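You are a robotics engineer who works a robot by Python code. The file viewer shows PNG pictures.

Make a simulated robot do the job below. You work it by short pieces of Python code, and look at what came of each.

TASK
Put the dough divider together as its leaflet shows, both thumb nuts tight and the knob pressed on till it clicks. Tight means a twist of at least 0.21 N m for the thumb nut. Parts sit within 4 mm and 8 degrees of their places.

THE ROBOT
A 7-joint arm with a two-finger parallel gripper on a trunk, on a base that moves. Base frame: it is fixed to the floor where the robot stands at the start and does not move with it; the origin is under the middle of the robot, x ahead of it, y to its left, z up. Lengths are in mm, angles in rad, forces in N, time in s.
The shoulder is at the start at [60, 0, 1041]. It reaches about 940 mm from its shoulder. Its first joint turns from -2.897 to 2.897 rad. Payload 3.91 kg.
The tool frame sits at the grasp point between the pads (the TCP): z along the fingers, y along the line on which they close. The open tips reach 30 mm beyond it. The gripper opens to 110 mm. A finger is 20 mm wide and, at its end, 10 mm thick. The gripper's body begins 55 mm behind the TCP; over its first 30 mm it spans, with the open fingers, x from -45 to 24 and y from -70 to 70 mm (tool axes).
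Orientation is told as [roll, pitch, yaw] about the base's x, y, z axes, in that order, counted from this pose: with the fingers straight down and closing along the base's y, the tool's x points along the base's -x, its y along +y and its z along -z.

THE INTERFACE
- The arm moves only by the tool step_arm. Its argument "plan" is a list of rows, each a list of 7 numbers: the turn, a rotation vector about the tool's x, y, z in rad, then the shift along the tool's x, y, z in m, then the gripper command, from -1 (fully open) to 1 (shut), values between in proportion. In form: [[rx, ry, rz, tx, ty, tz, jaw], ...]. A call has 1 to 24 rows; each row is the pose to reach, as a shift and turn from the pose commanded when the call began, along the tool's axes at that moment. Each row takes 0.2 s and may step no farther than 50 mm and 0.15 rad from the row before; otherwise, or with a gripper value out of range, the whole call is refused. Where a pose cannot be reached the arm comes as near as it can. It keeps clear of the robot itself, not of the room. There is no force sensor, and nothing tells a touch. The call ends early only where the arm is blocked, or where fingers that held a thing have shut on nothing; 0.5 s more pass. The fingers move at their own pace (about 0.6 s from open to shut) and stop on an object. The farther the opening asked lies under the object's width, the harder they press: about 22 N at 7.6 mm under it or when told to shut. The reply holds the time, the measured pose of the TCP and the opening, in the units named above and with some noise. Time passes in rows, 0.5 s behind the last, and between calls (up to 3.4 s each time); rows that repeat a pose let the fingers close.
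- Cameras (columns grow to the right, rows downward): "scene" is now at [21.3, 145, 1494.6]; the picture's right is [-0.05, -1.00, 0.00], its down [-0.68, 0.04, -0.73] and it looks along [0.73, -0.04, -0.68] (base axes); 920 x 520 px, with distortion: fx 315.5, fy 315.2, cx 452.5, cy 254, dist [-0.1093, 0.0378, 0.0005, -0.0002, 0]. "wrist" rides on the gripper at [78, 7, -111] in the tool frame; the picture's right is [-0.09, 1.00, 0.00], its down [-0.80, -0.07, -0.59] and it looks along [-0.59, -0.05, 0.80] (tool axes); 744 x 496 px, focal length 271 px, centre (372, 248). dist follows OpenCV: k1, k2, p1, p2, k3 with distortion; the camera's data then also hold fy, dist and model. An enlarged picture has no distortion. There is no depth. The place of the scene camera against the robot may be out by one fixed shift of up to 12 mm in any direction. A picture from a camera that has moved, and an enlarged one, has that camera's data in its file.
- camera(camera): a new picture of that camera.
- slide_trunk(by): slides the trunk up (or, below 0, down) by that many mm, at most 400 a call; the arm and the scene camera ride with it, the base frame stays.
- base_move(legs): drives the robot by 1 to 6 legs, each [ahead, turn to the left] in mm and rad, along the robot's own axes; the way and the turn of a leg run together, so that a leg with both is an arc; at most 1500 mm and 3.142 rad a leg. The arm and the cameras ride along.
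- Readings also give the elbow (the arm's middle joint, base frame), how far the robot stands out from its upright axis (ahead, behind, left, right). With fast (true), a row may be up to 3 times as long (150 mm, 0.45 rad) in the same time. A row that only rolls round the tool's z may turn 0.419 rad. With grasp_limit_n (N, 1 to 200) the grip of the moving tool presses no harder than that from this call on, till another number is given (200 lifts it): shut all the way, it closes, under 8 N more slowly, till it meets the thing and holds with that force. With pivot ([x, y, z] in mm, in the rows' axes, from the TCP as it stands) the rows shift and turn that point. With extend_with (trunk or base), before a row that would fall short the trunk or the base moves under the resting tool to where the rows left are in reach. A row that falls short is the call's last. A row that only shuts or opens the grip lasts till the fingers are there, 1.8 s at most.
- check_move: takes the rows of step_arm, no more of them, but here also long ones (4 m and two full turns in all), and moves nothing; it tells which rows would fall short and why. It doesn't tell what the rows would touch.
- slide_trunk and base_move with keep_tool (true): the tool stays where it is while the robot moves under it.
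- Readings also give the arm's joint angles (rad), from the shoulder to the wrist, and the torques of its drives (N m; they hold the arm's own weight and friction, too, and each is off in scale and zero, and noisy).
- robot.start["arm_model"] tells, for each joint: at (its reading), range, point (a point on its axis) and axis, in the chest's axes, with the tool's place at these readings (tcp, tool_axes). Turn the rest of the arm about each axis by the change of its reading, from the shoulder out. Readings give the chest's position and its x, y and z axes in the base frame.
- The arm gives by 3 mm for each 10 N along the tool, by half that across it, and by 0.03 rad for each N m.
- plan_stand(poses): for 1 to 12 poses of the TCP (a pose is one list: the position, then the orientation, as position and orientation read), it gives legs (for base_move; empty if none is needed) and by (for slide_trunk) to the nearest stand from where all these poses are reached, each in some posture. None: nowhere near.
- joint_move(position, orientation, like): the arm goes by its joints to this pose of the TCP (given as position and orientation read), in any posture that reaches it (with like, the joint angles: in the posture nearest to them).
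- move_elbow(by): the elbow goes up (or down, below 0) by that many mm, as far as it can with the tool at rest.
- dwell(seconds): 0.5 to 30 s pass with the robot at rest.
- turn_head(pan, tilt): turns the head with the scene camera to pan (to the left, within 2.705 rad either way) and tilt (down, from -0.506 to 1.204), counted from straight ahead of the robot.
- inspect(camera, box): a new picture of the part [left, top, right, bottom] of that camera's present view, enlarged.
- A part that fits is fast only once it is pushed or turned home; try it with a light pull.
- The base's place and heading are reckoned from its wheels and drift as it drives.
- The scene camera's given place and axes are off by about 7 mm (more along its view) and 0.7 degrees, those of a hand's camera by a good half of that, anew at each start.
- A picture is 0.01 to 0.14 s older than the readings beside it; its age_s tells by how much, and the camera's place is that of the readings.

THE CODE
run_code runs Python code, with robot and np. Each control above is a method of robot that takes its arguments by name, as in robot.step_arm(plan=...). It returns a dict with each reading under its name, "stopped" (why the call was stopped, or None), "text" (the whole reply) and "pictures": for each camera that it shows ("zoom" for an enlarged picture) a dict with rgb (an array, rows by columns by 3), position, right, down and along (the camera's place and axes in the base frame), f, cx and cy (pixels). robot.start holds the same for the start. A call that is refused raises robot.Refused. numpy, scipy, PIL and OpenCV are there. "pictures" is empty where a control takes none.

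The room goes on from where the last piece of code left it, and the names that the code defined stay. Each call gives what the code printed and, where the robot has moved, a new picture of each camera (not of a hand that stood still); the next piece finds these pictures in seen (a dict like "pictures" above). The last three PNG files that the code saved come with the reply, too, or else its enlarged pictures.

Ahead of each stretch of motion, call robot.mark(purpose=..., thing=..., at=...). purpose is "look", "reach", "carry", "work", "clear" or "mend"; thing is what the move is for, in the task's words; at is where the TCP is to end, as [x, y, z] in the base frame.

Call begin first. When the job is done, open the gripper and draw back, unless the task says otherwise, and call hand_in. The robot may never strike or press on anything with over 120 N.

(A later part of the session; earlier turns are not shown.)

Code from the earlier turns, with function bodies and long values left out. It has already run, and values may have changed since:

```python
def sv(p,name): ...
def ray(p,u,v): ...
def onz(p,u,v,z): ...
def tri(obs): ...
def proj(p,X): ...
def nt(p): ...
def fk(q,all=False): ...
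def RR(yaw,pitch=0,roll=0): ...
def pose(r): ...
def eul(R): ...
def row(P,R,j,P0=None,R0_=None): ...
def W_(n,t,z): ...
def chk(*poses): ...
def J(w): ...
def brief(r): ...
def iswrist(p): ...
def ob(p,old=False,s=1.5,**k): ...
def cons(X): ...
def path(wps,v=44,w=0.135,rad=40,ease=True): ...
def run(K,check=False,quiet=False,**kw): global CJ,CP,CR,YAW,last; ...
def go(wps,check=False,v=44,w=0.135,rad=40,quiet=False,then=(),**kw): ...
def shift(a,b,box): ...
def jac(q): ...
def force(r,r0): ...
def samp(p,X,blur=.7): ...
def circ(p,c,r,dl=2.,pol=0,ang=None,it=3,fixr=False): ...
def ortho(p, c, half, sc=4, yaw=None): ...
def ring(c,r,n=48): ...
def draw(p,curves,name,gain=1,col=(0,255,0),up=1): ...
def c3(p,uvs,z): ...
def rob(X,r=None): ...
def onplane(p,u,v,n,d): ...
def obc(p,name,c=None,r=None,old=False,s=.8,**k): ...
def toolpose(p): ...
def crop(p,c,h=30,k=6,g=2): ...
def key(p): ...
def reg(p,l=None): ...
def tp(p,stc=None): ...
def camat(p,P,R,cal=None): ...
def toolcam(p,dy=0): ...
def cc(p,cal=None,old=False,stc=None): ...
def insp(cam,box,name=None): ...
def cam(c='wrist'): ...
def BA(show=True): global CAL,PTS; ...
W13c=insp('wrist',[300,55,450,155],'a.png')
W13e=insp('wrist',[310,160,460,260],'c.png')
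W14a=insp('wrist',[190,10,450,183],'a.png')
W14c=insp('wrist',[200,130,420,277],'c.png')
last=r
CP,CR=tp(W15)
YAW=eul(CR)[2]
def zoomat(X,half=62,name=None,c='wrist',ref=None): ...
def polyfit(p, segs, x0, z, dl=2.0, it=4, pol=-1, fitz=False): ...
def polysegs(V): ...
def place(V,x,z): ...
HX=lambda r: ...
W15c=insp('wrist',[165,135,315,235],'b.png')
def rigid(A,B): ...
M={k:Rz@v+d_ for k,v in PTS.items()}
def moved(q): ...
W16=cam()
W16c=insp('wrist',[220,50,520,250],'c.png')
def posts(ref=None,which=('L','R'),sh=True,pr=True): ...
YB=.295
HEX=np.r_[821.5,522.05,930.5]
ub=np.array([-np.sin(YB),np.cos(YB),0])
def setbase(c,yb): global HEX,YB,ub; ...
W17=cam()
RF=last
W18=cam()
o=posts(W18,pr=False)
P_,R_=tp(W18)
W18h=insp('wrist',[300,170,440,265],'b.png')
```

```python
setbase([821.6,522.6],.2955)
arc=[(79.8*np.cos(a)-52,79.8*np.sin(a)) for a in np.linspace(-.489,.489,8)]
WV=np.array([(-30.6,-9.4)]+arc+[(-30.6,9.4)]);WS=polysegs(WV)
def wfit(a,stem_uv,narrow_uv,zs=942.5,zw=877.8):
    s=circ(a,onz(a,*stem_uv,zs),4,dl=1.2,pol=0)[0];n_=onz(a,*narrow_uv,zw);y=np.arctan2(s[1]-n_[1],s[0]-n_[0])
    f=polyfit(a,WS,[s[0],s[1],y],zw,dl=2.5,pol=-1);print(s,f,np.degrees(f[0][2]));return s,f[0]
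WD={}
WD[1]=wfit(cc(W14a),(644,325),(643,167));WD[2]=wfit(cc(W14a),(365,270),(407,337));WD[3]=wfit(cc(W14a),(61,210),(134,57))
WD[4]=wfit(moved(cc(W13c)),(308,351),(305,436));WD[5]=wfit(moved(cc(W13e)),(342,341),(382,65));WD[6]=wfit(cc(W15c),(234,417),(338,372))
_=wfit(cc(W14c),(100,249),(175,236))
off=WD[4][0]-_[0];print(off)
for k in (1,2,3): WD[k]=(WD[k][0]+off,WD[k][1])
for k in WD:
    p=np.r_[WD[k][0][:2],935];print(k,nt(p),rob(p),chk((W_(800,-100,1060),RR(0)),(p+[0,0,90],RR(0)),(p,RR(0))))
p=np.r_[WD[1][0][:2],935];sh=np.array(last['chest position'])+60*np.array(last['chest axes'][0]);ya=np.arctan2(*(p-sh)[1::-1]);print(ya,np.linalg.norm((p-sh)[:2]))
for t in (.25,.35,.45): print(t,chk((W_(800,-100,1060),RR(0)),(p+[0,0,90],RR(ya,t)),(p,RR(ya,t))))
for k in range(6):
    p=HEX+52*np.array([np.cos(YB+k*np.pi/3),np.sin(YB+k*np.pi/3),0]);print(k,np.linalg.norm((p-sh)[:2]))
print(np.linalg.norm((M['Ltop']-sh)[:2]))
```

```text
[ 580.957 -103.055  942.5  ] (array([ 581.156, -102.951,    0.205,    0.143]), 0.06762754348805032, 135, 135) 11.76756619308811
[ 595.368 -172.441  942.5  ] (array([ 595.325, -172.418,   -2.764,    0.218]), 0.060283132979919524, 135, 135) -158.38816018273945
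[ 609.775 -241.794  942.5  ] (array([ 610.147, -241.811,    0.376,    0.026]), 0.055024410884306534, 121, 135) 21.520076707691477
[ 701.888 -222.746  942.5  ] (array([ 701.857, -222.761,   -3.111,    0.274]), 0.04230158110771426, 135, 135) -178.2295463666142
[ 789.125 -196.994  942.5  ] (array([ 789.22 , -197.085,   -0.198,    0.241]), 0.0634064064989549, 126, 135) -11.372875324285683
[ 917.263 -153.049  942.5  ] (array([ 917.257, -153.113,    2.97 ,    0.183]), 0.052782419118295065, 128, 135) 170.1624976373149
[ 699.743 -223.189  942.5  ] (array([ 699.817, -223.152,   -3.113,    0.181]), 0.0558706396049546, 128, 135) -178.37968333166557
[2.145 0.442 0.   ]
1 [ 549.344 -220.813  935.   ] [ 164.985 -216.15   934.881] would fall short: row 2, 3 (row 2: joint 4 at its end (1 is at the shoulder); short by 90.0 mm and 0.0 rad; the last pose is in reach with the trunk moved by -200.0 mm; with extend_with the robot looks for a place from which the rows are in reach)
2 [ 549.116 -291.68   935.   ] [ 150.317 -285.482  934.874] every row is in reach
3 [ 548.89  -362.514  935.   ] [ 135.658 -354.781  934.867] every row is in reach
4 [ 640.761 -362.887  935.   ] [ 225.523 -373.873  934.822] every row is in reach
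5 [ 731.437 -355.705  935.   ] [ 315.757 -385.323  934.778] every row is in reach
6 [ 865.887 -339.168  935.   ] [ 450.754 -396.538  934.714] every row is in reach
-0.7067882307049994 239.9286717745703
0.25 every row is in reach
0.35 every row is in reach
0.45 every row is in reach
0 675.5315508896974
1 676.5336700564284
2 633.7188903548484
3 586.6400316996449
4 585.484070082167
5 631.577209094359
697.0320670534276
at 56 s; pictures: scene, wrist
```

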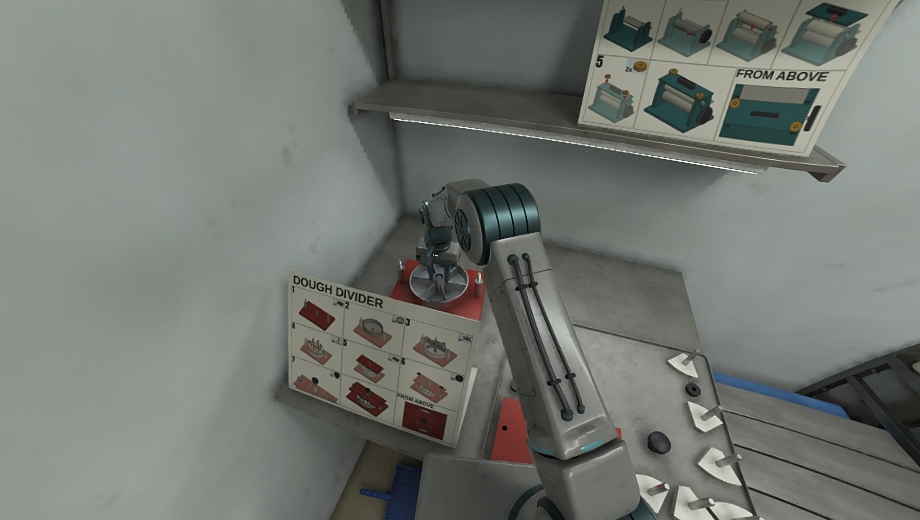

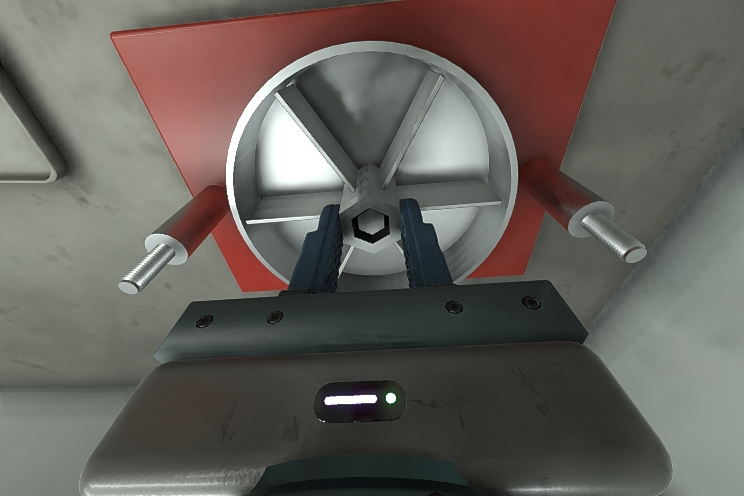

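```python
CP=CP+[-.6,2.0,.3]
def wrap(a): return (a+np.pi)%(2*np.pi)-np.pi
def pocket(k): a=YB+k*np.pi/3;return HEX+52*np.array([np.cos(a),np.sin(a),0]),a
def wmeasure(c0,y0,name=None,zs=None):
    # c0: expected stem top (world), y0: expected outward direction
    ref=cam();zs_=zoomat(c0,62,ref=ref);zw=zoomat(c0-[0,0,64.7],110,ref=ref)
    s=circ(cc(zs_),c0,4,dl=1.6,pol=0,it=4)
    f=polyfit(cc(zw),WS,[c0[0],c0[1],y0],c0[2]-64.7,dl=3,pol=-1,it=5)
    if name: draw(cc(zw),[place(WV,f[0],c0[2]-64.7)],name)
    print('stem',s,'\nwedge',f);return s[0],f[0],ref
def reach_wedge(i,k,first=()):
    global WI,WK,WY
    WI,WK=i,k;s,x=WD[i];WY=YB-wrap(pocket(k)[1]-x[2])
    g=np.r_[s[:2],935];robot.mark(purpose='reach',thing='wedge piston',at=list(g))
    wps=[(np.r_[CP[:2],1030],YAW,None),(W_(850,80,1040),(YAW+WY)/2,J(40)),(np.r_[s[:2],1015],WY,J(36)),(g,WY,J(32))]
    go(wps,v=[35,46,46,22],rad=[20,100,25])
    a,f,ref=wmeasure(s,x[2],'a.png');P_,R_=tp(ref);print('cmd err',P_-CP,'stem in tool',R_.T@(a-P_),'wedge in tool',R_.T@(np.r_[f[:2],877.8]-P_))
    return np.r_[f[:2]-(P_+R_[:,2]*15)[:2],0],f
robot.mark(purpose='clear',thing='knife star',at=list(np.r_[CP[:2],1030]))
go([(CP+[0,0,3.5],YAW,J(52))],then=[J(52)],quiet=True)
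dG,fW=reach_wedge(6,2)
```

```text
t 61.2 stopped None P [ 918.2 -155.5  934. ] nt [ 866.298 -341.76   934.   ] o [0.002, -0.002, 0.877] w 32.8 
 q [0.845, 0.834, 0.065, 1.623, -0.068, 0.688, -1.215] tau [0.39, -20.32, 0.13, -7.51, 0.0, -0.03, -0.03] elbow nt [ 651.988 -212.416 1384.1  ] chest [346.8, 29.7, 1158.0]
 rows 22 err [ 0.937 -2.451 -1.   ] [0.003 0.    0.002]
stem (array([ 917.09 , -152.173,  942.5  ]), np.float64(3.992954106653478), 0.024656726199275614, 90) 
wedge (array([ 916.805, -152.133,    2.97 ,    0.092]), 0.09505691829069832, 106, 135)
cmd err [ 0.546 -2.894 -0.455] stem in tool [-2.463  2.977 -7.942] wedge in tool [-2.142  3.085 56.758]
at 61 s; pictures: scene, wrist, a.png
```

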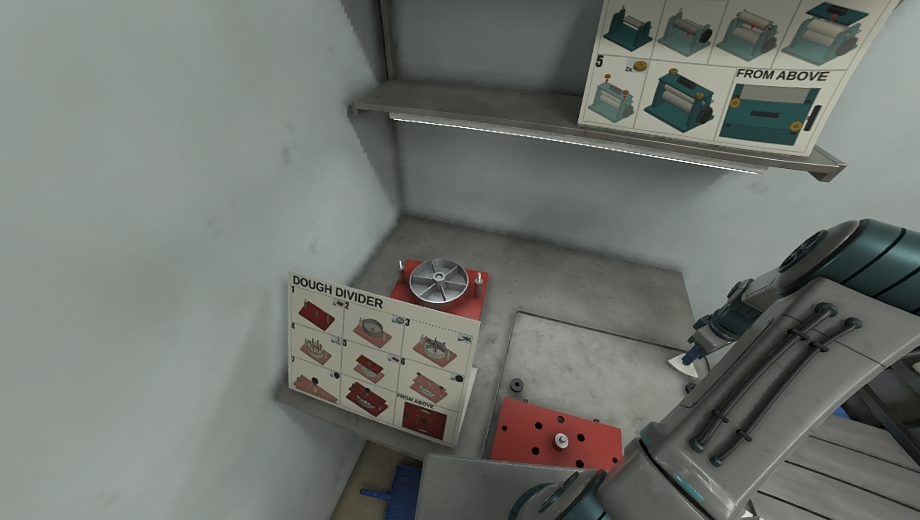

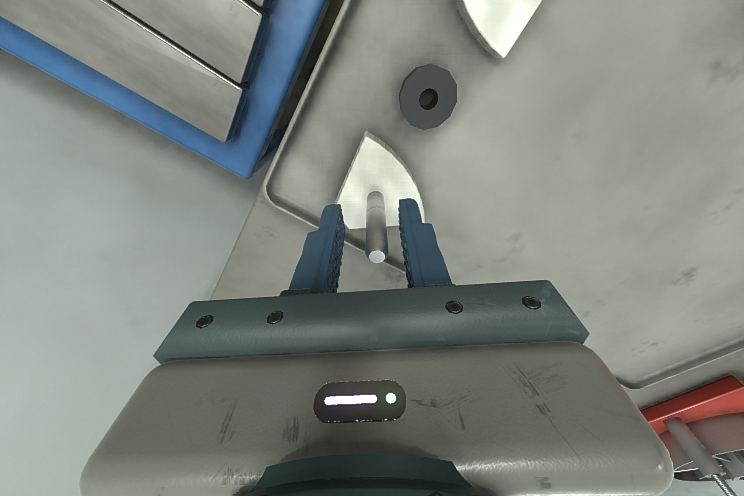

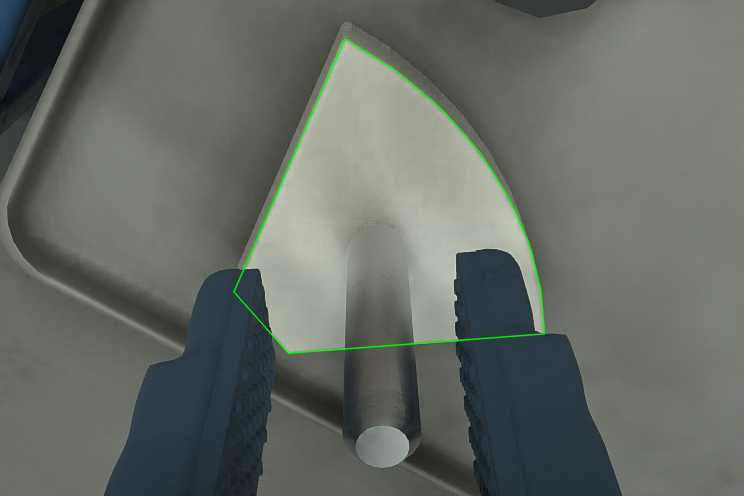

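```python
def inhand(yguess,name=None,zs=-7.7):
    zs_=insp('wrist',[310,215,434,298]);zw=insp('wrist',[262,115,482,262])
    s=circ(toolcam(zs_),[0,0,zs],4,dl=2,pol=0,it=5)
    f=polyfit(toolcam(zw),WS,[s[0][0],s[0][1],yguess],zs+64.7,dl=3,pol=-1,it=5)
    if name: draw(toolcam(zw),[place(WV,f[0],zs+64.7),ring(s[0],4)],name)
    print('in hand: stem',s,'\n wedge',f);return s[0],f[0]
def carry_wedge(dG,fW):
    global WH
    go([(CP+.8*dG,WY,J(24))],then=[1,1])
    yg=wrap(np.pi-(fW[2]-WY))
    p,a=pocket(WK);robot.mark(purpose='carry',thing='wedge piston',at=list(np.r_[p[:2],955]))
    s,x=inhand(yg);yp=YB+wrap(a-(np.pi-x[2])-YB)
    wps=[(np.r_[CP[:2],1040],WY,1),(W_(850,80,1068),(WY+yp)/2,1),(np.r_[p[:2],1064],yp,1),(np.r_[p[:2],1011],yp,1)]
    go(wps,v=[30,46,46,18],rad=[20,100,20])
    return align_wedge(x[2])
def align_wedge(yg):
    s,x=inhand(yg,'a.png')
    ref=cam();P_,R_=tp(ref);print('cmd err',P_-CP)
    z=zoomat(HEX+[0,0,5],62,ref=ref)
    vis=[q for q in 'LR' if visible(ref,M[q+'top']) and visible(ref,M[q+'sh'])]
    o=posts(ref,vis,pr=True)
    if len(vis)==2: c=o['csh'];yb=o['yaw']
    else: c=o[vis[0]+'sh']-(1 if vis[0]=='L' else -1)*115*ub;yb=YB
    a=yb+WK*np.pi/3;p=c+52*np.array([np.cos(a),np.sin(a),0])
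    w=P_+R_@[x[0],x[1],57];d=R_@[np.cos(x[2]),np.sin(x[2]),0];dy=wrap(a-np.arctan2(d[1],d[0]))
    print('centre',c,'offset',(p-w)[:2],'dyaw',dy);return np.r_[(p-w)[:2],0],dy
def visible(ref,X):
    u,v=proj(cc(ref),X)[0]
    return 22<u<722 and 15<v and (v<278-(u-372)*.06 or ((u<140 or u>605) and v<370)) and not(285<u<450 and v>185)
dP,dY=carry_wedge(dG,fW)
S19=insp('scene',[370,235,510,315],'b.png')
```

```text
t 62.1 stopped None P [ 917.9 -151.9  933.1] nt [ 866.748 -338.175  933.1  ] o [0.002, -0.002, 0.877] w 11.4 
 q [0.84, 0.831, 0.065, 1.63, -0.068, 0.682, -1.21] tau [0.3, -20.24, 0.15, -8.07, -0.01, 0.1, -0.02] elbow nt [ 650.857 -208.089 1385.1  ] chest [346.9, 29.8, 1158.0]
 rows 3 err [ 1.44  -1.859 -1.9  ] [0.003 0.    0.002]
in hand: stem (array([-2.458, -0.025, -7.7  ]), np.float64(4.008198243632119), 0.02459327598643224, 87) 
 wedge (array([-1.929,  0.31 ,  1.046,  0.105]), 0.08048257343558511, 100, 135)
t 67.3 stopped None P [ 784.4  556.3 1010.4] nt [ 882.371  382.328 1010.4  ] o [0.006, -0.001, 0.299] w 11.4 
 q [-0.469, 0.878, 0.063, 1.262, -0.054, 1.0, 0.653] tau [0.26, -22.7, 0.02, -9.89, 0.0, -0.06, -0.03] elbow nt [ 649.766  171.722 1370.9  ] chest [346.8, 30.2, 1158.0]
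 rows 24 err [ 0.788 -1.81  -0.6  ] [0.006 0.001 0.004]
in hand: stem (array([ 0.605, -1.792, -7.7  ]), np.float64(4.893327956475532), 0.32672447130549376, 87) 
 wedge (array([ 1.002, -1.413,  0.988, -0.226]), 0.08529311919786618, 83, 135)
cmd err [ 0.939 -1.726  0.182]
L (array([788.647, 632.073, 945.2  ]), np.float64(10.991239889166403), 0.028790719980960944, 79) (array([788.714, 632.115, 975.2  ]), np.float64(4.007709097222679), 0.02211384968402985, 90)
R (array([855.806, 411.516, 945.2  ]), np.float64(10.980480026321334), 0.028865545143251126, 81) (array([855.912, 411.454, 975.2  ]), np.float64(4.008431071449853), 0.022650633145250954, 90)
sh centre [822.227 521.795 945.2  ] dist 230.55483498192982 yaw 0.29557770732765715
top centre [822.313 521.784 975.2  ] dist 230.6667515360709 yaw 0.2956081778743788
centre [822.227 521.795 945.2  ] offset [0.318 2.25 ] dyaw -0.06321039241336068
at 67 s; pictures: scene, wrist, a.png, b.png
```

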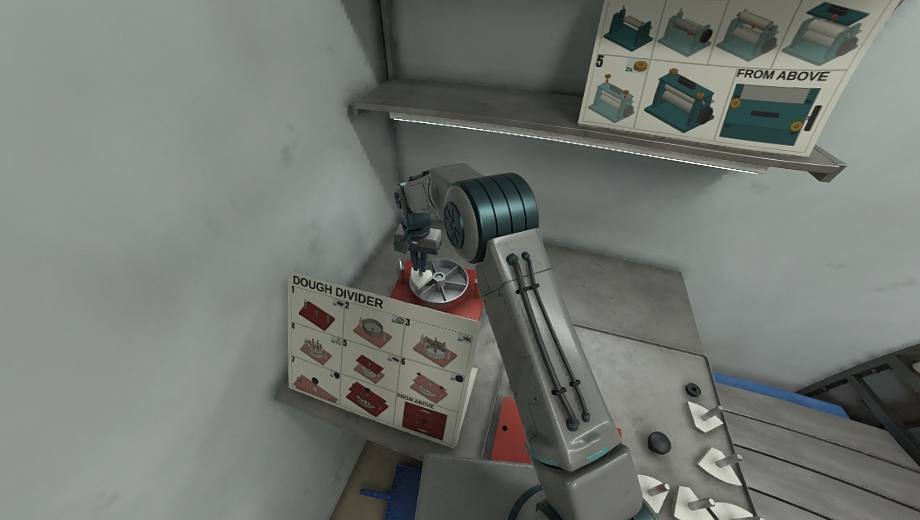

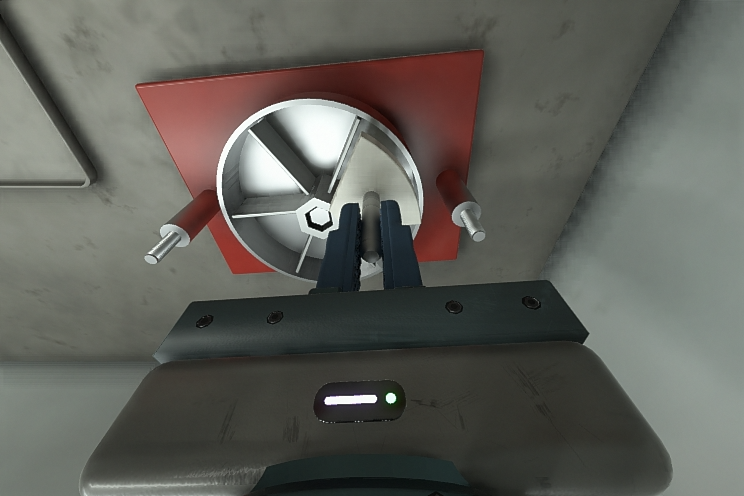

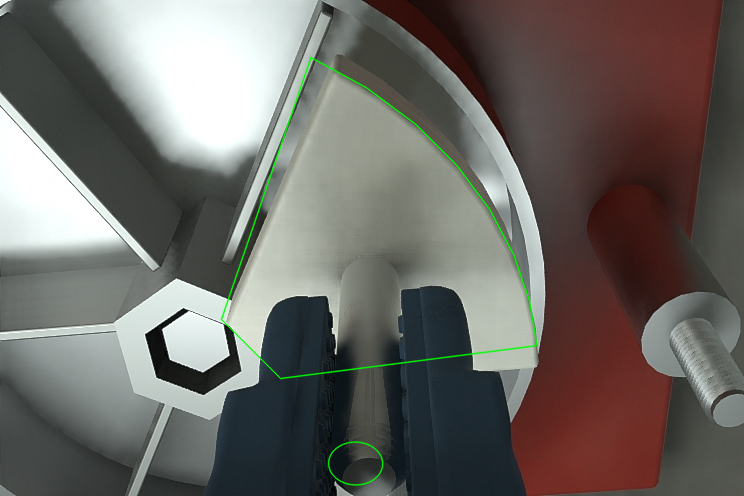

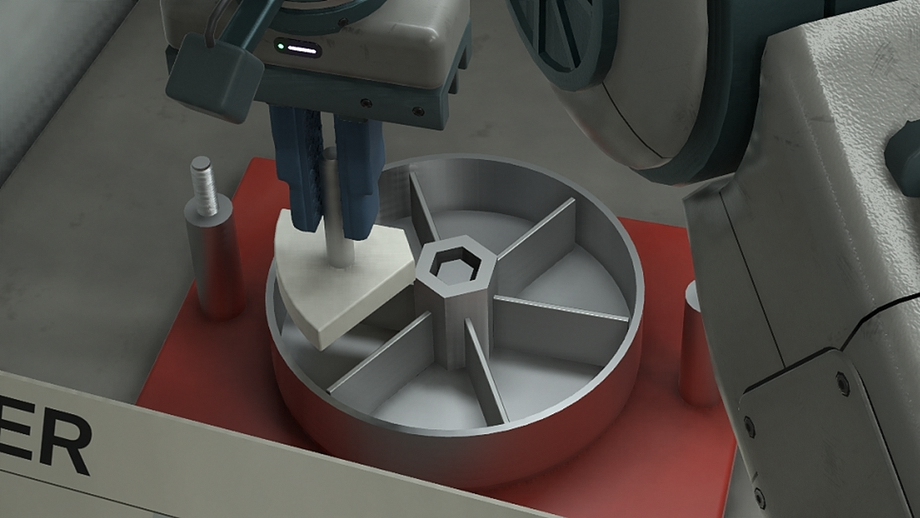

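```python
ZW_=56.5
def inhand(x0,name=None,dl=1.5):
    zw=insp('wrist',[262,115,482,262])
    f=polyfit(toolcam(zw),WS,x0[:3],ZW_,dl=dl,pol=0,it=4)
    if name: draw(toolcam(zw),[place(WV,f[0],ZW_)],name)
    print('in hand',f);return f[0]
def align_wedge(x0):
    x=inhand(x0,'a.png',1.)
    ref=cam();P_,R_=tp(ref);print('cmd err',P_-CP)
    vis=[q for q in 'LR' if visible(ref,M[q+'top']) and visible(ref,M[q+'sh'])]
    o=posts(ref,vis,pr=len(vis)<2)
    if len(vis)==2: c=o['csh'];yb=o['yaw']
    else: c=o[vis[0]+'sh']-(1 if vis[0]=='L' else -1)*115*ub;yb=YB
    a=yb+WK*np.pi/3;p=c+52*np.array([np.cos(a),np.sin(a),0])
    w=P_+R_@[x[0],x[1],ZW_];d=R_@[np.cos(x[2]),np.sin(x[2]),0];dy=wrap(a-np.arctan2(d[1],d[0]))
    print('centre',c,'offset',(p-w)[:2],'dyaw',dy);return np.r_[(p-w)[:2],0],dy
WH=np.array([-1.8,.3,1.046])
dP,dY=align_wedge(WH)
z=zoomat(HEX+[0,0,5]);print(polyfit(cc(z),polysegs(HX(12.18)),[*HEX[:2],YB],935.3,pol=1,dl=2))
z=insp('wrist',[190,85,490,285]);print(circ(cc(z),np.r_[HEX[:2],921.5],85.7,dl=2,pol=-1,ang=np.arange(140,350,3)))
```

```text
in hand (array([-1.974,  0.2  ,  1.045,  0.146]), 0.07174531456212471, 104, 135)
cmd err [ 0.939 -1.726  0.182]
sh centre [822.225 521.796 945.2  ] dist 230.54933342366982 yaw 0.29555761206294434
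top centre [822.313 521.786 975.2  ] dist 230.66634943027518 yaw 0.29558952951176665
centre [822.225 521.796 945.2  ] offset [-2.05  -0.166] dyaw -0.0068510529875482895
(array([822.751, 521.845,   0.299,   0.01 ]), 0.02042213315224585, 48, 48)
(array([823.139, 522.676, 921.5  ]), np.float64(85.54033273390377), 0.03241793354629863, 65)
at 67 s; pictures: a.png
```

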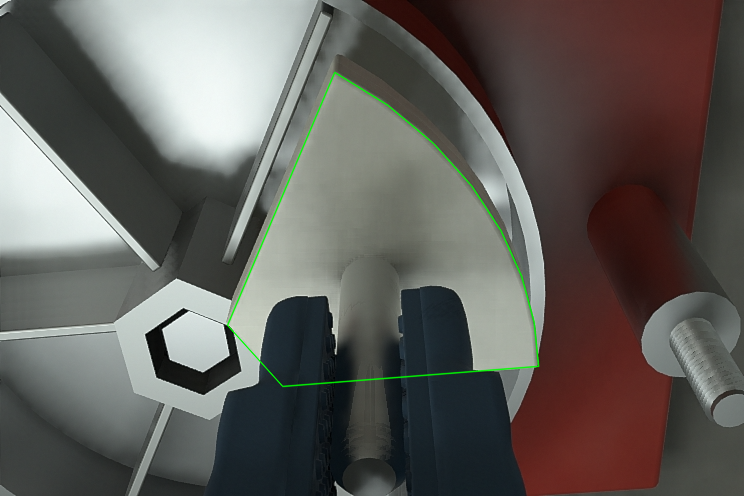

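```python
def lower_wedge(dP,dY,zend=953,x0=None):
    RF=last;c=CP+dP+[.4,.3,0];y=YAW+dY+.003
    go([(c-[0,0,4],y,1),(np.r_[c[:2],982],y,1),(np.r_[c[:2],zend],y,1)],v=[4,7,9],rad=2)
    print('force',force(last,RF));ref=cam();print('z',tp(ref)[0][2])
    return align_wedge(WH)
lower_wedge(dP,dY)
S19=insp('scene',[370,235,510,315],'b.png')
```

```text
t 69.6 stopped None P [782.6 556.8 955.2] nt [880.713 383.189 955.2  ] o [0.001, -0.003, 0.288] w 11.4 
 q [-0.478, 0.958, 0.054, 1.279, -0.056, 0.904, 0.667] tau [-0.04, -21.33, -0.27, -8.89, -0.09, -0.26, 0.0] elbow nt [ 657.889  183.09  1346.   ] chest [346.5, 30.1, 1158.2]
 rows 10 err [ 0.638 -1.444  2.2  ] [ 0.002 -0.003 -0.003]
force [-0.275 -0.259 -2.207]
z 955.1838446889296
in hand (array([-1.702,  0.138,  1.036,  0.025]), 0.1175716130541429, 90, 135)
cmd err [ 0.02  -1.788  2.184]
R (array([855.811, 411.373, 945.2  ]), np.float64(11.016138600417719), 0.04773689041038409, 86) (array([855.972, 411.227, 975.2  ]), np.float64(4.026427070989021), 0.024570686842912526, 90)
centre [822.321 521.389 945.2  ] offset [ 0.659 -0.283] dyaw -0.004746831566677656
at 70 s; pictures: scene, wrist, a.png, b.png
```

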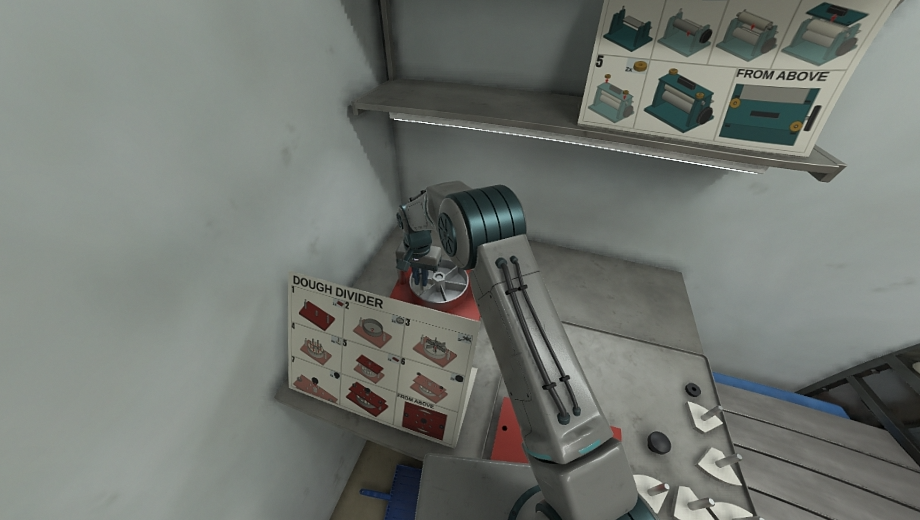

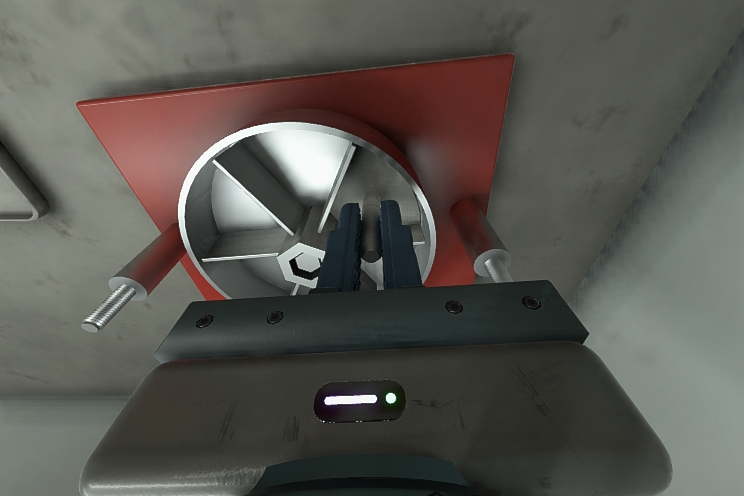

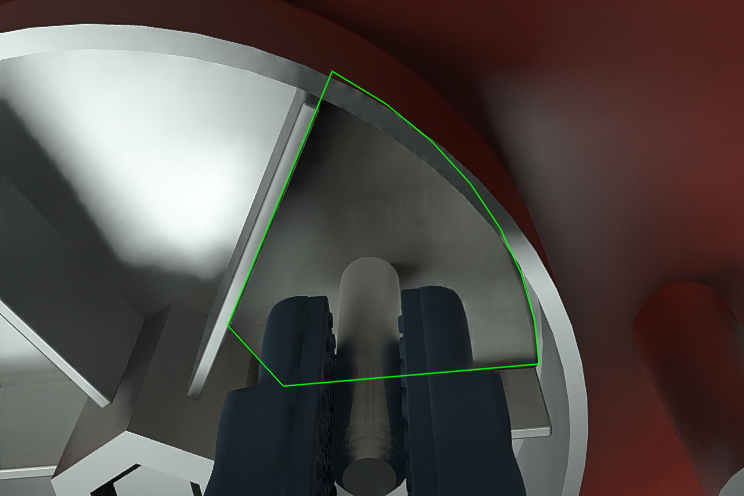

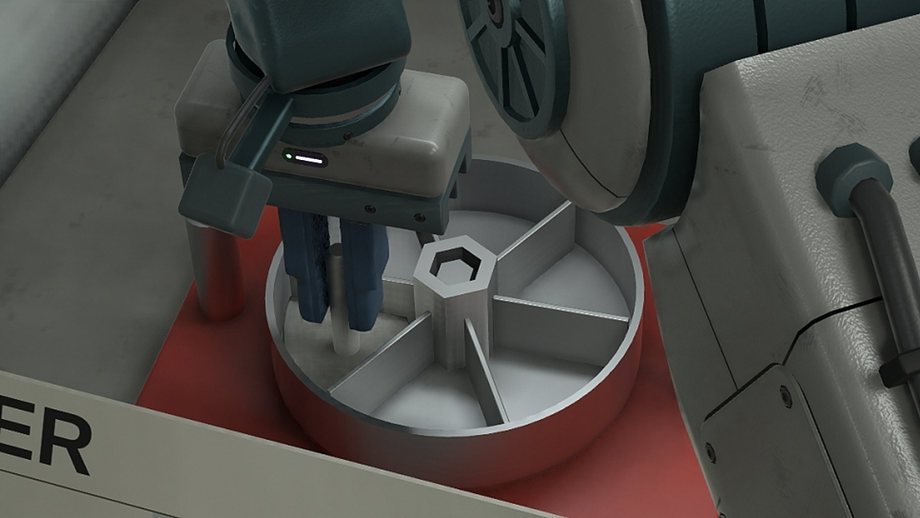

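```python
CP=CP+[.5,-1.6,0]
def release(w=26,up=1.5,thing='wedge piston'):
    robot.mark(purpose='clear',thing=thing,at=list(np.r_[CP[:2],1030]))
    e=eul(CR);go([(CP+[0,0,up],(YAW,e[1],e[0]),J(w))],then=[J(w)],quiet=True)
def carry_wedge(dG,fW):
    global WH
    go([(CP+.9*dG,WY,J(24))],then=[1,1])
    yg=wrap(np.pi-(fW[2]-WY))
    p,a=pocket(WK);robot.mark(purpose='carry',thing='wedge piston',at=list(np.r_[p[:2],955]))
    x=inhand([0,0,yg],'c.png',dl=3);WH=x;yp=YB+wrap(a-(np.pi-x[2])-YB);p=p-RR(yp)@[x[0],x[1],0]
    assert 10<last['width']<13 and abs(wrap(x[2]-yg))<.25
    wps=[(np.r_[CP[:2],1045],WY,1),(W_(850,80,1068),(WY+yp)/2,1),(np.r_[p[:2],1064],yp,1),(np.r_[p[:2],1011],yp,1)]
    K=path(wps,v=[38,49,49,22],rad=[25,100,20])
    run(K)
    return align_wedge(x)
release()
dG,fW=reach_wedge(5,0)
S19=insp('scene',[370,235,510,315],'b.png')
```

```text
t 75.2 stopped None P [ 787.5 -196.   933.4] nt [ 730.051 -354.397  933.4  ] o [0.004, 0.0, -0.196] w 32.3 
 q [0.88, 0.674, -0.134, 1.995, 0.19, 0.485, -0.545] tau [0.07, -17.69, -0.67, -5.76, 0.05, -0.04, -0.02] elbow nt [ 611.076 -199.489 1432.8  ] chest [347.0, 30.1, 1158.2]
 rows 24 err [-1.625  0.994 -1.6  ] [ 0.004 -0.001  0.002]
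stem (array([ 788.447, -196.496,  942.5  ]), np.float64(3.99184329671788), 0.02573259769596481, 85) 
wedge (array([ 788.196, -197.219,   -0.195,    0.416]), 0.06758987995118038, 85, 135)
cmd err [-1.819  1.148 -0.741] stem in tool [-1.24  -0.373 -8.244] wedge in tool [-1.174 -1.472 56.451]
at 75 s; pictures: scene, wrist, a.png, b.png
```

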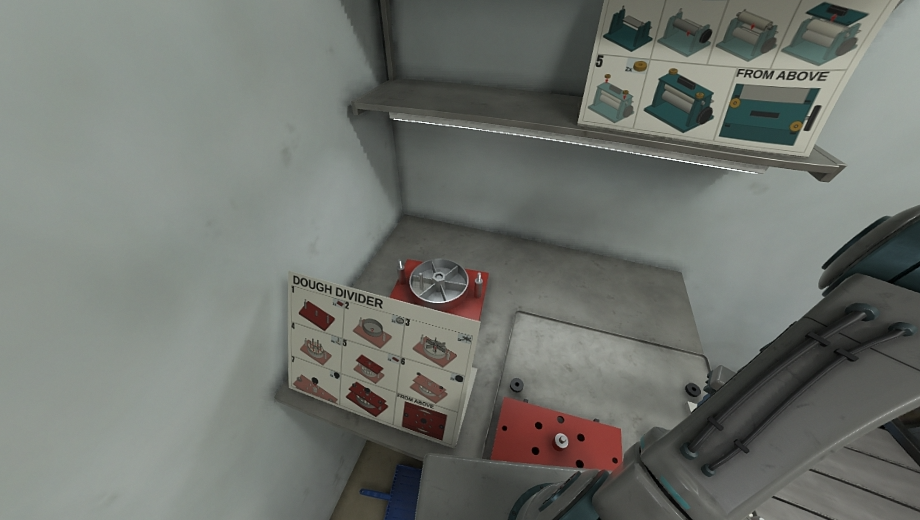

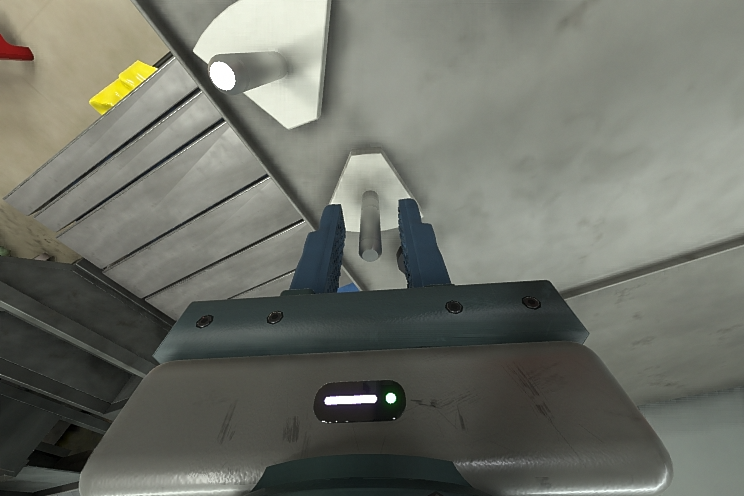

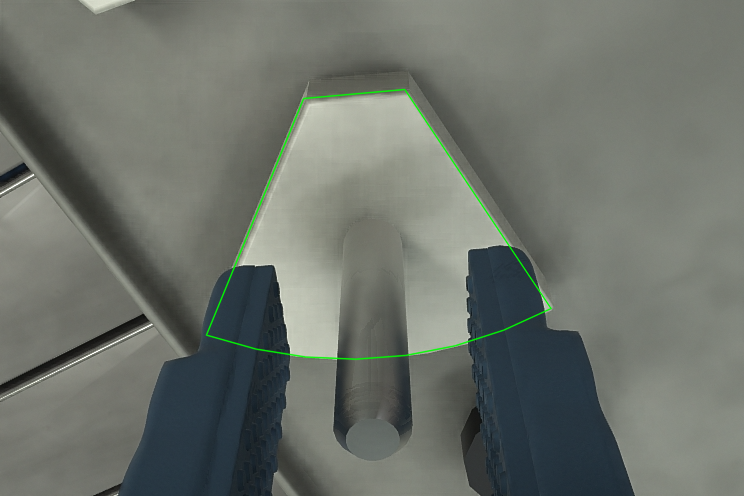

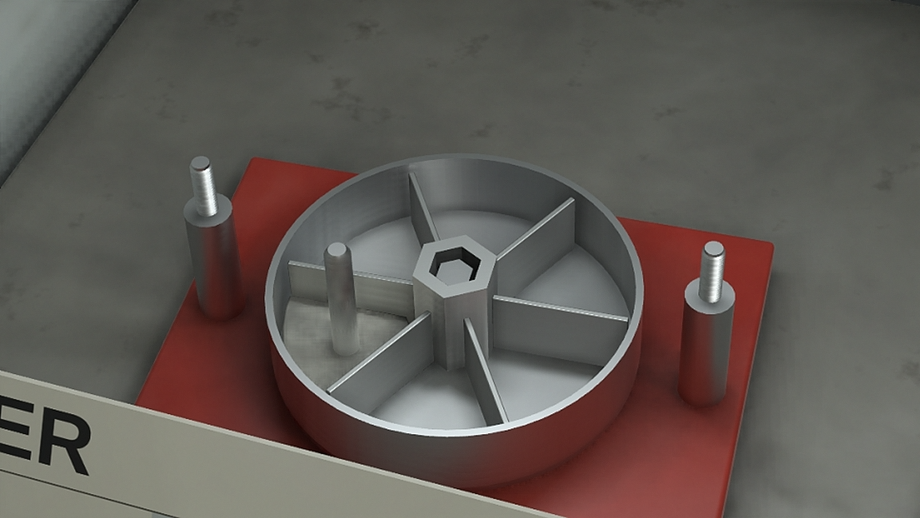

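```python
def inhand(x0,name=None,dl=1.2):
    zw=insp('wrist',[262,115,482,262]);zs_=insp('wrist',[310,215,434,298])
    s=circ(toolcam(zs_),[x0[0],0,ZW_-64.7],4,dl=1.,pol=0,it=3)
    good=abs(s[1]-4)<.15 and s[2]<.06
    f=polyfit(toolcam(zw),WS,[s[0][0] if good else x0[0],.1,x0[2]],ZW_,dl=dl,pol=0,it=4)
    if name: draw(toolcam(zw),[place(WV,f[0],ZW_),ring(s[0],4)],name)
    print('in hand',f,'stem',s);return f[0]
def carry_wedge(dG,fW):
    global WH
    go([(CP+.9*dG,WY,J(24))],then=[1,1])
    yg=wrap(np.pi-(fW[2]-WY))
    p,a=pocket(WK);robot.mark(purpose='carry',thing='wedge piston',at=list(np.r_[p[:2],955]))
    P_,R_=tp(cam());x0=(R_.T@(np.r_[fW[:2],900]-P_))[0]
    x=inhand([x0,0,yg],'c.png');WH=x;yp=YB+wrap(a-(np.pi-x[2])-YB);p=p-RR(yp)@[x[0],x[1],0]
    assert 10<last['width']<13.5 and abs(wrap(x[2]-yg))<.25
    wps=[(np.r_[CP[:2],1045],WY,1),(W_(850,80,1068),(WY+yp)/2,1),(np.r_[p[:2],1064],yp,1),(np.r_[p[:2],1011],yp,1)]
    K=path(wps,v=[42,49,49,24],rad=[25,100,20])
    run(K)
    return align_wedge(x)
dP,dY=carry_wedge(dG+[.2,.6,0],fW)
```

```text
t 76.3 stopped None P [ 788.7 -198.3  935.5] nt [ 730.751 -356.895  935.5  ] o [0.004, -0.002, -0.196] w 11.3 
 q [0.88, 0.677, -0.134, 1.988, 0.19, 0.489, -0.546] tau [0.03, -17.3, -0.83, -5.57, 0.01, 0.15, -0.01] elbow nt [ 609.407 -199.648 1431.2  ] chest [347.0, 30.1, 1158.2]
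 rows 3 err [-1.401 -0.539  0.5  ] [ 0.004 -0.003  0.002]
in hand (array([ 0.271, -0.533,  3.142,  0.467]), 0.06627910250657432, 106, 135) stem (array([ 0.55 ,  0.035, -8.2  ]), np.float64(4.006258952619696), 0.02659401022617569, 85)
t 81.2 stopped None P [ 872.4  538.8 1011. ] nt [ 964.86   347.033 1011.   ] o [0.0, 0.004, 0.295] w 11.2 
 q [-0.337, 1.016, 0.108, 0.986, -0.098, 1.147, 0.553] tau [0.27, -24.08, 0.31, -10.21, 0.03, -0.05, -0.02] elbow nt [ 694.558  151.027 1327.4  ] chest [347.0, 30.6, 1158.6]
 rows 22 err [0.95  0.467 0.   ] [-0.001  0.004 -0.001]
in hand (array([ 0.168, -0.663,  3.139,  0.463]), 0.07469000286068678, 107, 135) stem (array([ 0.533,  0.05 , -8.2  ]), np.float64(3.9992365167791575), 0.025855049009557707, 88)
cmd err [1.022 0.351 0.462]
sh centre [822.032 522.568 945.2  ] dist 230.2710321887087 yaw 0.29639528842875007
top centre [822.064 522.594 975.2  ] dist 230.3428697386326 yaw 0.29642173673709243
centre [822.032 522.568 945.2  ] offset [-0.477 -0.174] dyaw -0.0016059180860876765
at 81 s; pictures: scene, wrist, c.png, a.png
```

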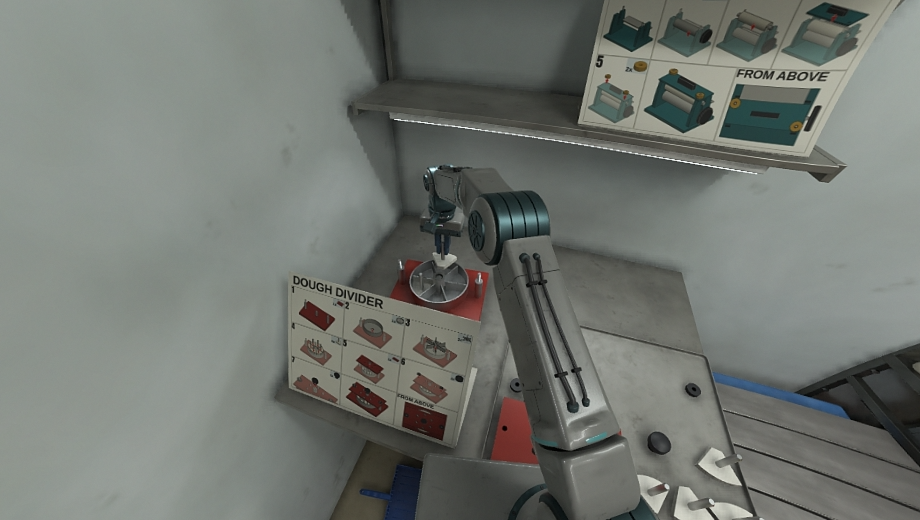

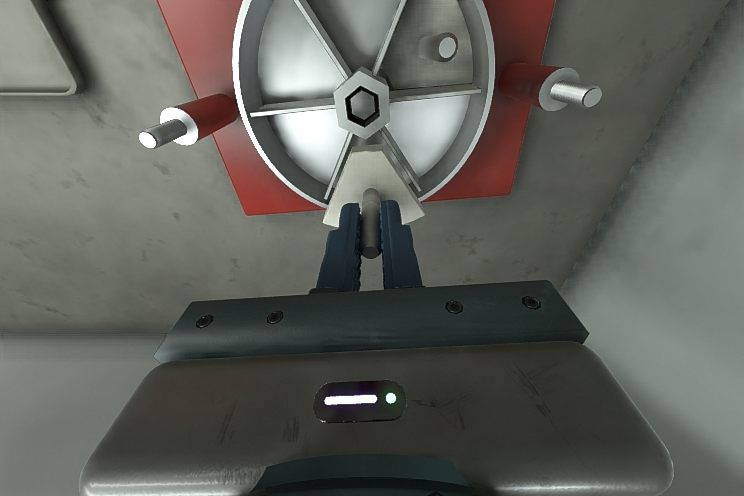

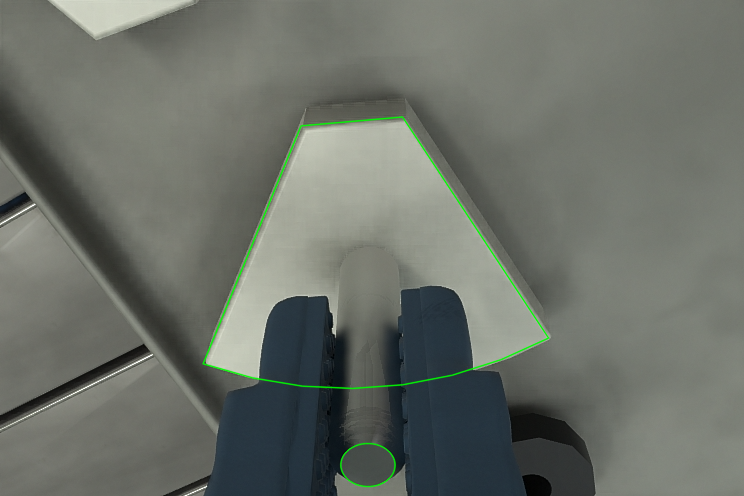

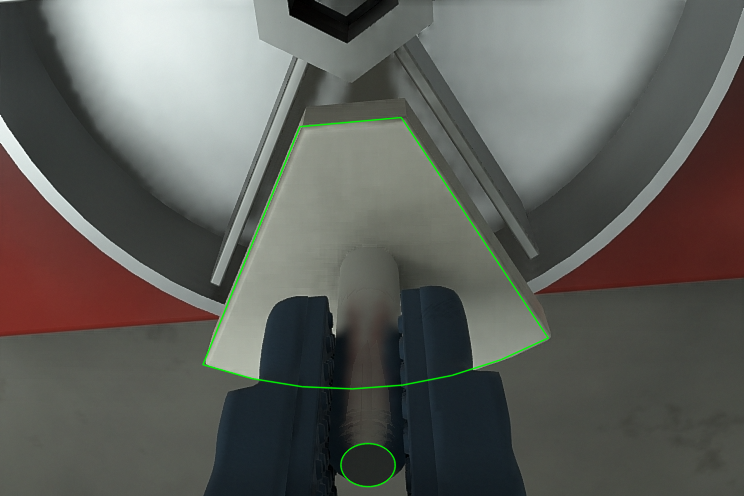

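```python
def lower_wedge(dP,dY,zend=953.5):
    RF=last;c=CP+dP+[.4,.3,0];e=eul(CR);y=(YAW+dY+.003,e[1],e[0])
    go([(c-[0,0,4],y,1),(np.r_[c[:2],zend+29],y,1),(np.r_[c[:2],zend],y,1)],v=[4,7,9],rad=2)
    ref=cam();z=tp(ref)[0][2];print('force',force(last,RF),'z',z)
    s=circ(toolcam(insp('wrist',[310,215,434,298])),[WH[0],0,ZW_-64.7],4,dl=1.,pol=0,it=3);print('stem in hand',s)
    insp('scene',[370,235,510,315],'b.png')
    return z<zend+3.5 and abs(s[0][0]-WH[0])<1.2 and abs(s[1]-4)<.2
ok=lower_wedge(dP-.7*ub,dY);print(ok)
if ok:
    release();dG,fW=reach_wedge(3,1);insp('scene',[370,235,510,315],'b.png')
```

```text
t 83.5 stopped None P [872.  537.  956.2] nt [964.097 345.354 956.2  ] o [0.0, 0.004, 0.294] w 11.2 
 q [-0.34, 1.089, 0.101, 1.007, -0.101, 1.054, 0.555] tau [-0.18, -22.76, 0.03, -9.4, -0.09, -0.3, 0.01] elbow nt [ 704.45   157.217 1299.9  ] chest [346.6, 30.2, 1158.7]
 rows 10 err [ 0.423 -0.789  2.7  ] [-0.001  0.004 -0.003]
force [-0.049  0.303 -2.155] z 955.9468489662985
stem in hand (array([ 0.529,  0.056, -8.2  ]), np.float64(4.001071075288438), 0.02650865926825663, 87)
True
t 90.1 stopped None P [ 614.8 -240.   936. ] nt [ 551.988 -361.785  936.   ] o [0.002, 0.001, -0.67] w 31.3 
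 q [1.166, 0.548, -0.216, 2.316, 0.379, 0.311, -0.628] tau [-0.03, -14.68, -0.8, -4.17, 0.04, 0.15, -0.02] elbow nt [ 526.341 -226.166 1464.   ] chest [348.0, 29.9, 1157.9]
 rows 25 err [2.88  1.352 1.   ] [ 0.002 -0.     0.002]
stem (array([ 612.633, -241.877,  942.5  ]), np.float64(4.00149282821619), 0.002591674890735085, 90) 
wedge (array([ 612.684, -241.945,    0.382,    0.158]), 0.07028689725254905, 107, 135)
cmd err [2.496 0.647 1.008] stem in tool [ 0.683 -2.019 -6.493] wedge in tool [ 0.453 -2.113 58.206]
at 90 s; pictures: scene, wrist, a.png, b.png
```

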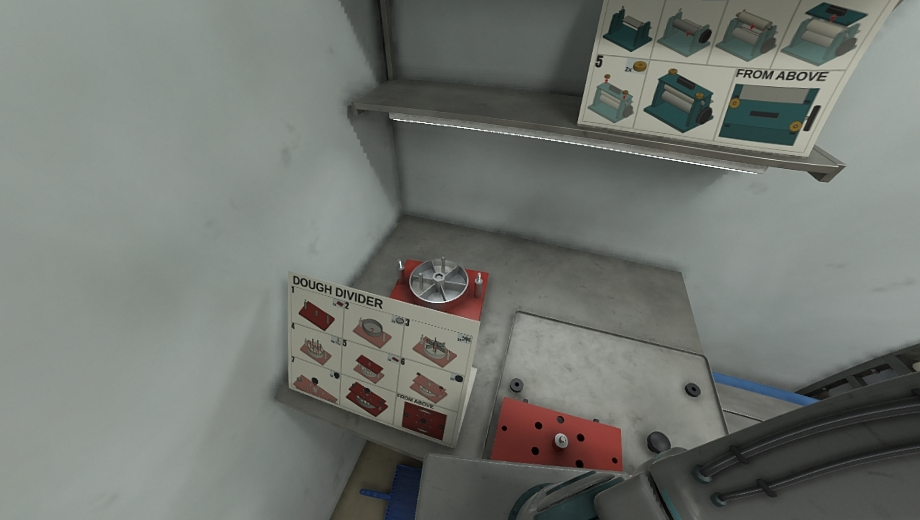

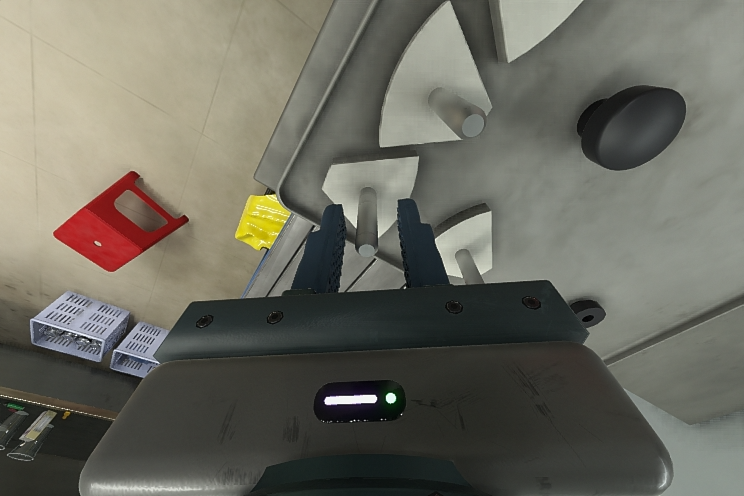

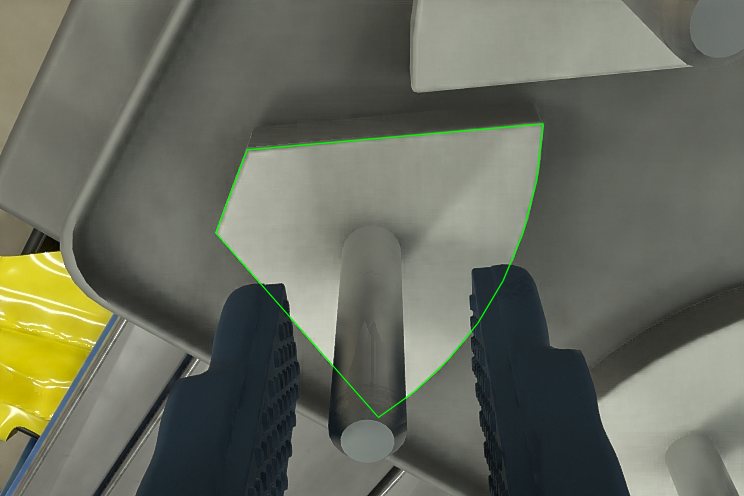

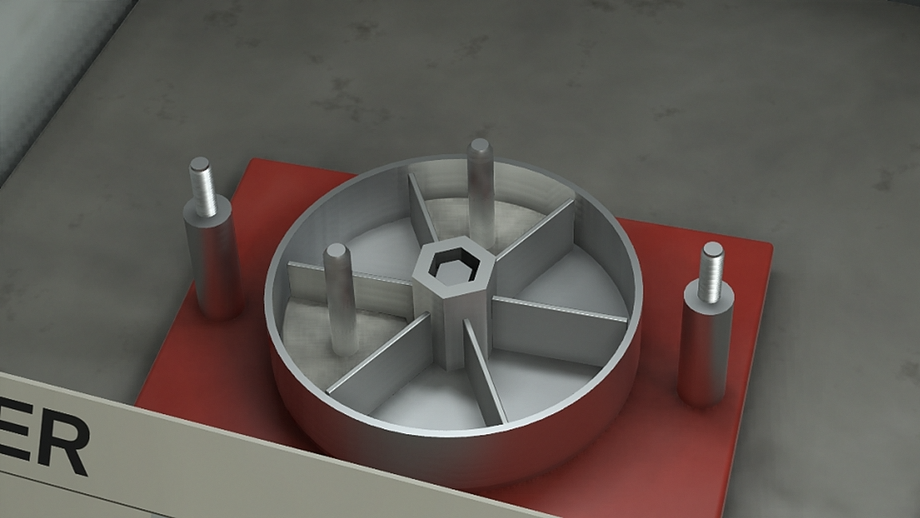

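```python
WK1=insp('wrist',[555,75,715,182],'b.png')
_path=path
def path(wps,v=44,w=0.135,rad=40,ease=True):
    K=_path(wps,v,w,rad,ease)
    if 24<len(K)<=29:
        for f in (1.1,1.2,1.35,1.5,1.7):
            K2=_path(wps,np.minimum(np.array(v)*f,49.5),min(w*f,.147),rad,ease)
            if len(K2)<=24: return K2
    return K
dP,dY=carry_wedge(dG+[0,0,-1.3],fW)
```

```text
t 90.9 stopped None P [ 611.9 -241.7  935.8] nt [ 548.799 -362.85   935.8  ] o [0.002, 0.001, -0.67] w 11.3 
 q [1.176, 0.552, -0.213, 2.316, 0.379, 0.307, -0.637] tau [0.16, -14.19, -0.83, -3.73, -0.01, 0.11, -0.02] elbow nt [ 525.564 -223.549 1463.5  ] chest [347.9, 30.2, 1157.9]
 rows 3 err [1.524 0.799 1.97 ] [ 0.002 -0.     0.002]
in hand (array([ 0.427,  0.069,  2.086, -0.003]), 0.10234684882600678, 95, 135) stem (array([ 0.882,  0.154, -8.2  ]), np.float64(3.9817337257013565), 0.023973702119013174, 84)
t 96.4 stopped None P [ 833.   573.  1011.6] nt [ 933.372  388.632 1011.6  ] o [-0.001, -0.004, 0.287] w 11.3 
 q [-0.386, 1.014, 0.175, 0.995, -0.166, 1.141, 0.672] tau [-0.21, -23.9, 0.72, -10.82, 0.04, 0.19, 0.02] elbow nt [ 685.551  163.557 1326.8  ] chest [347.9, 30.6, 1157.7]
 rows 24 err [-0.787 -0.308  0.6  ] [ 0.    -0.004 -0.   ]
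in hand (array([ 0.508,  0.162,  2.086, -0.001]), 0.09689847997582393, 101, 135) stem (array([ 0.845,  0.138, -8.2  ]), np.float64(3.9684449333708565), 0.02613661784052601, 87)
cmd err [-1.05  -0.527  0.848]
sh centre [821.815 521.995 945.2  ] dist 231.14586102721498 yaw 0.2948430239716732
top centre [821.879 521.97  975.2  ] dist 231.39261515802127 yaw 0.2948500516710293
centre [821.815 521.995 945.2  ] offset [ 1.255 -0.129] dyaw -0.0006662232699157222
at 96 s; pictures: scene, wrist, b.png, c.png, a.png
```

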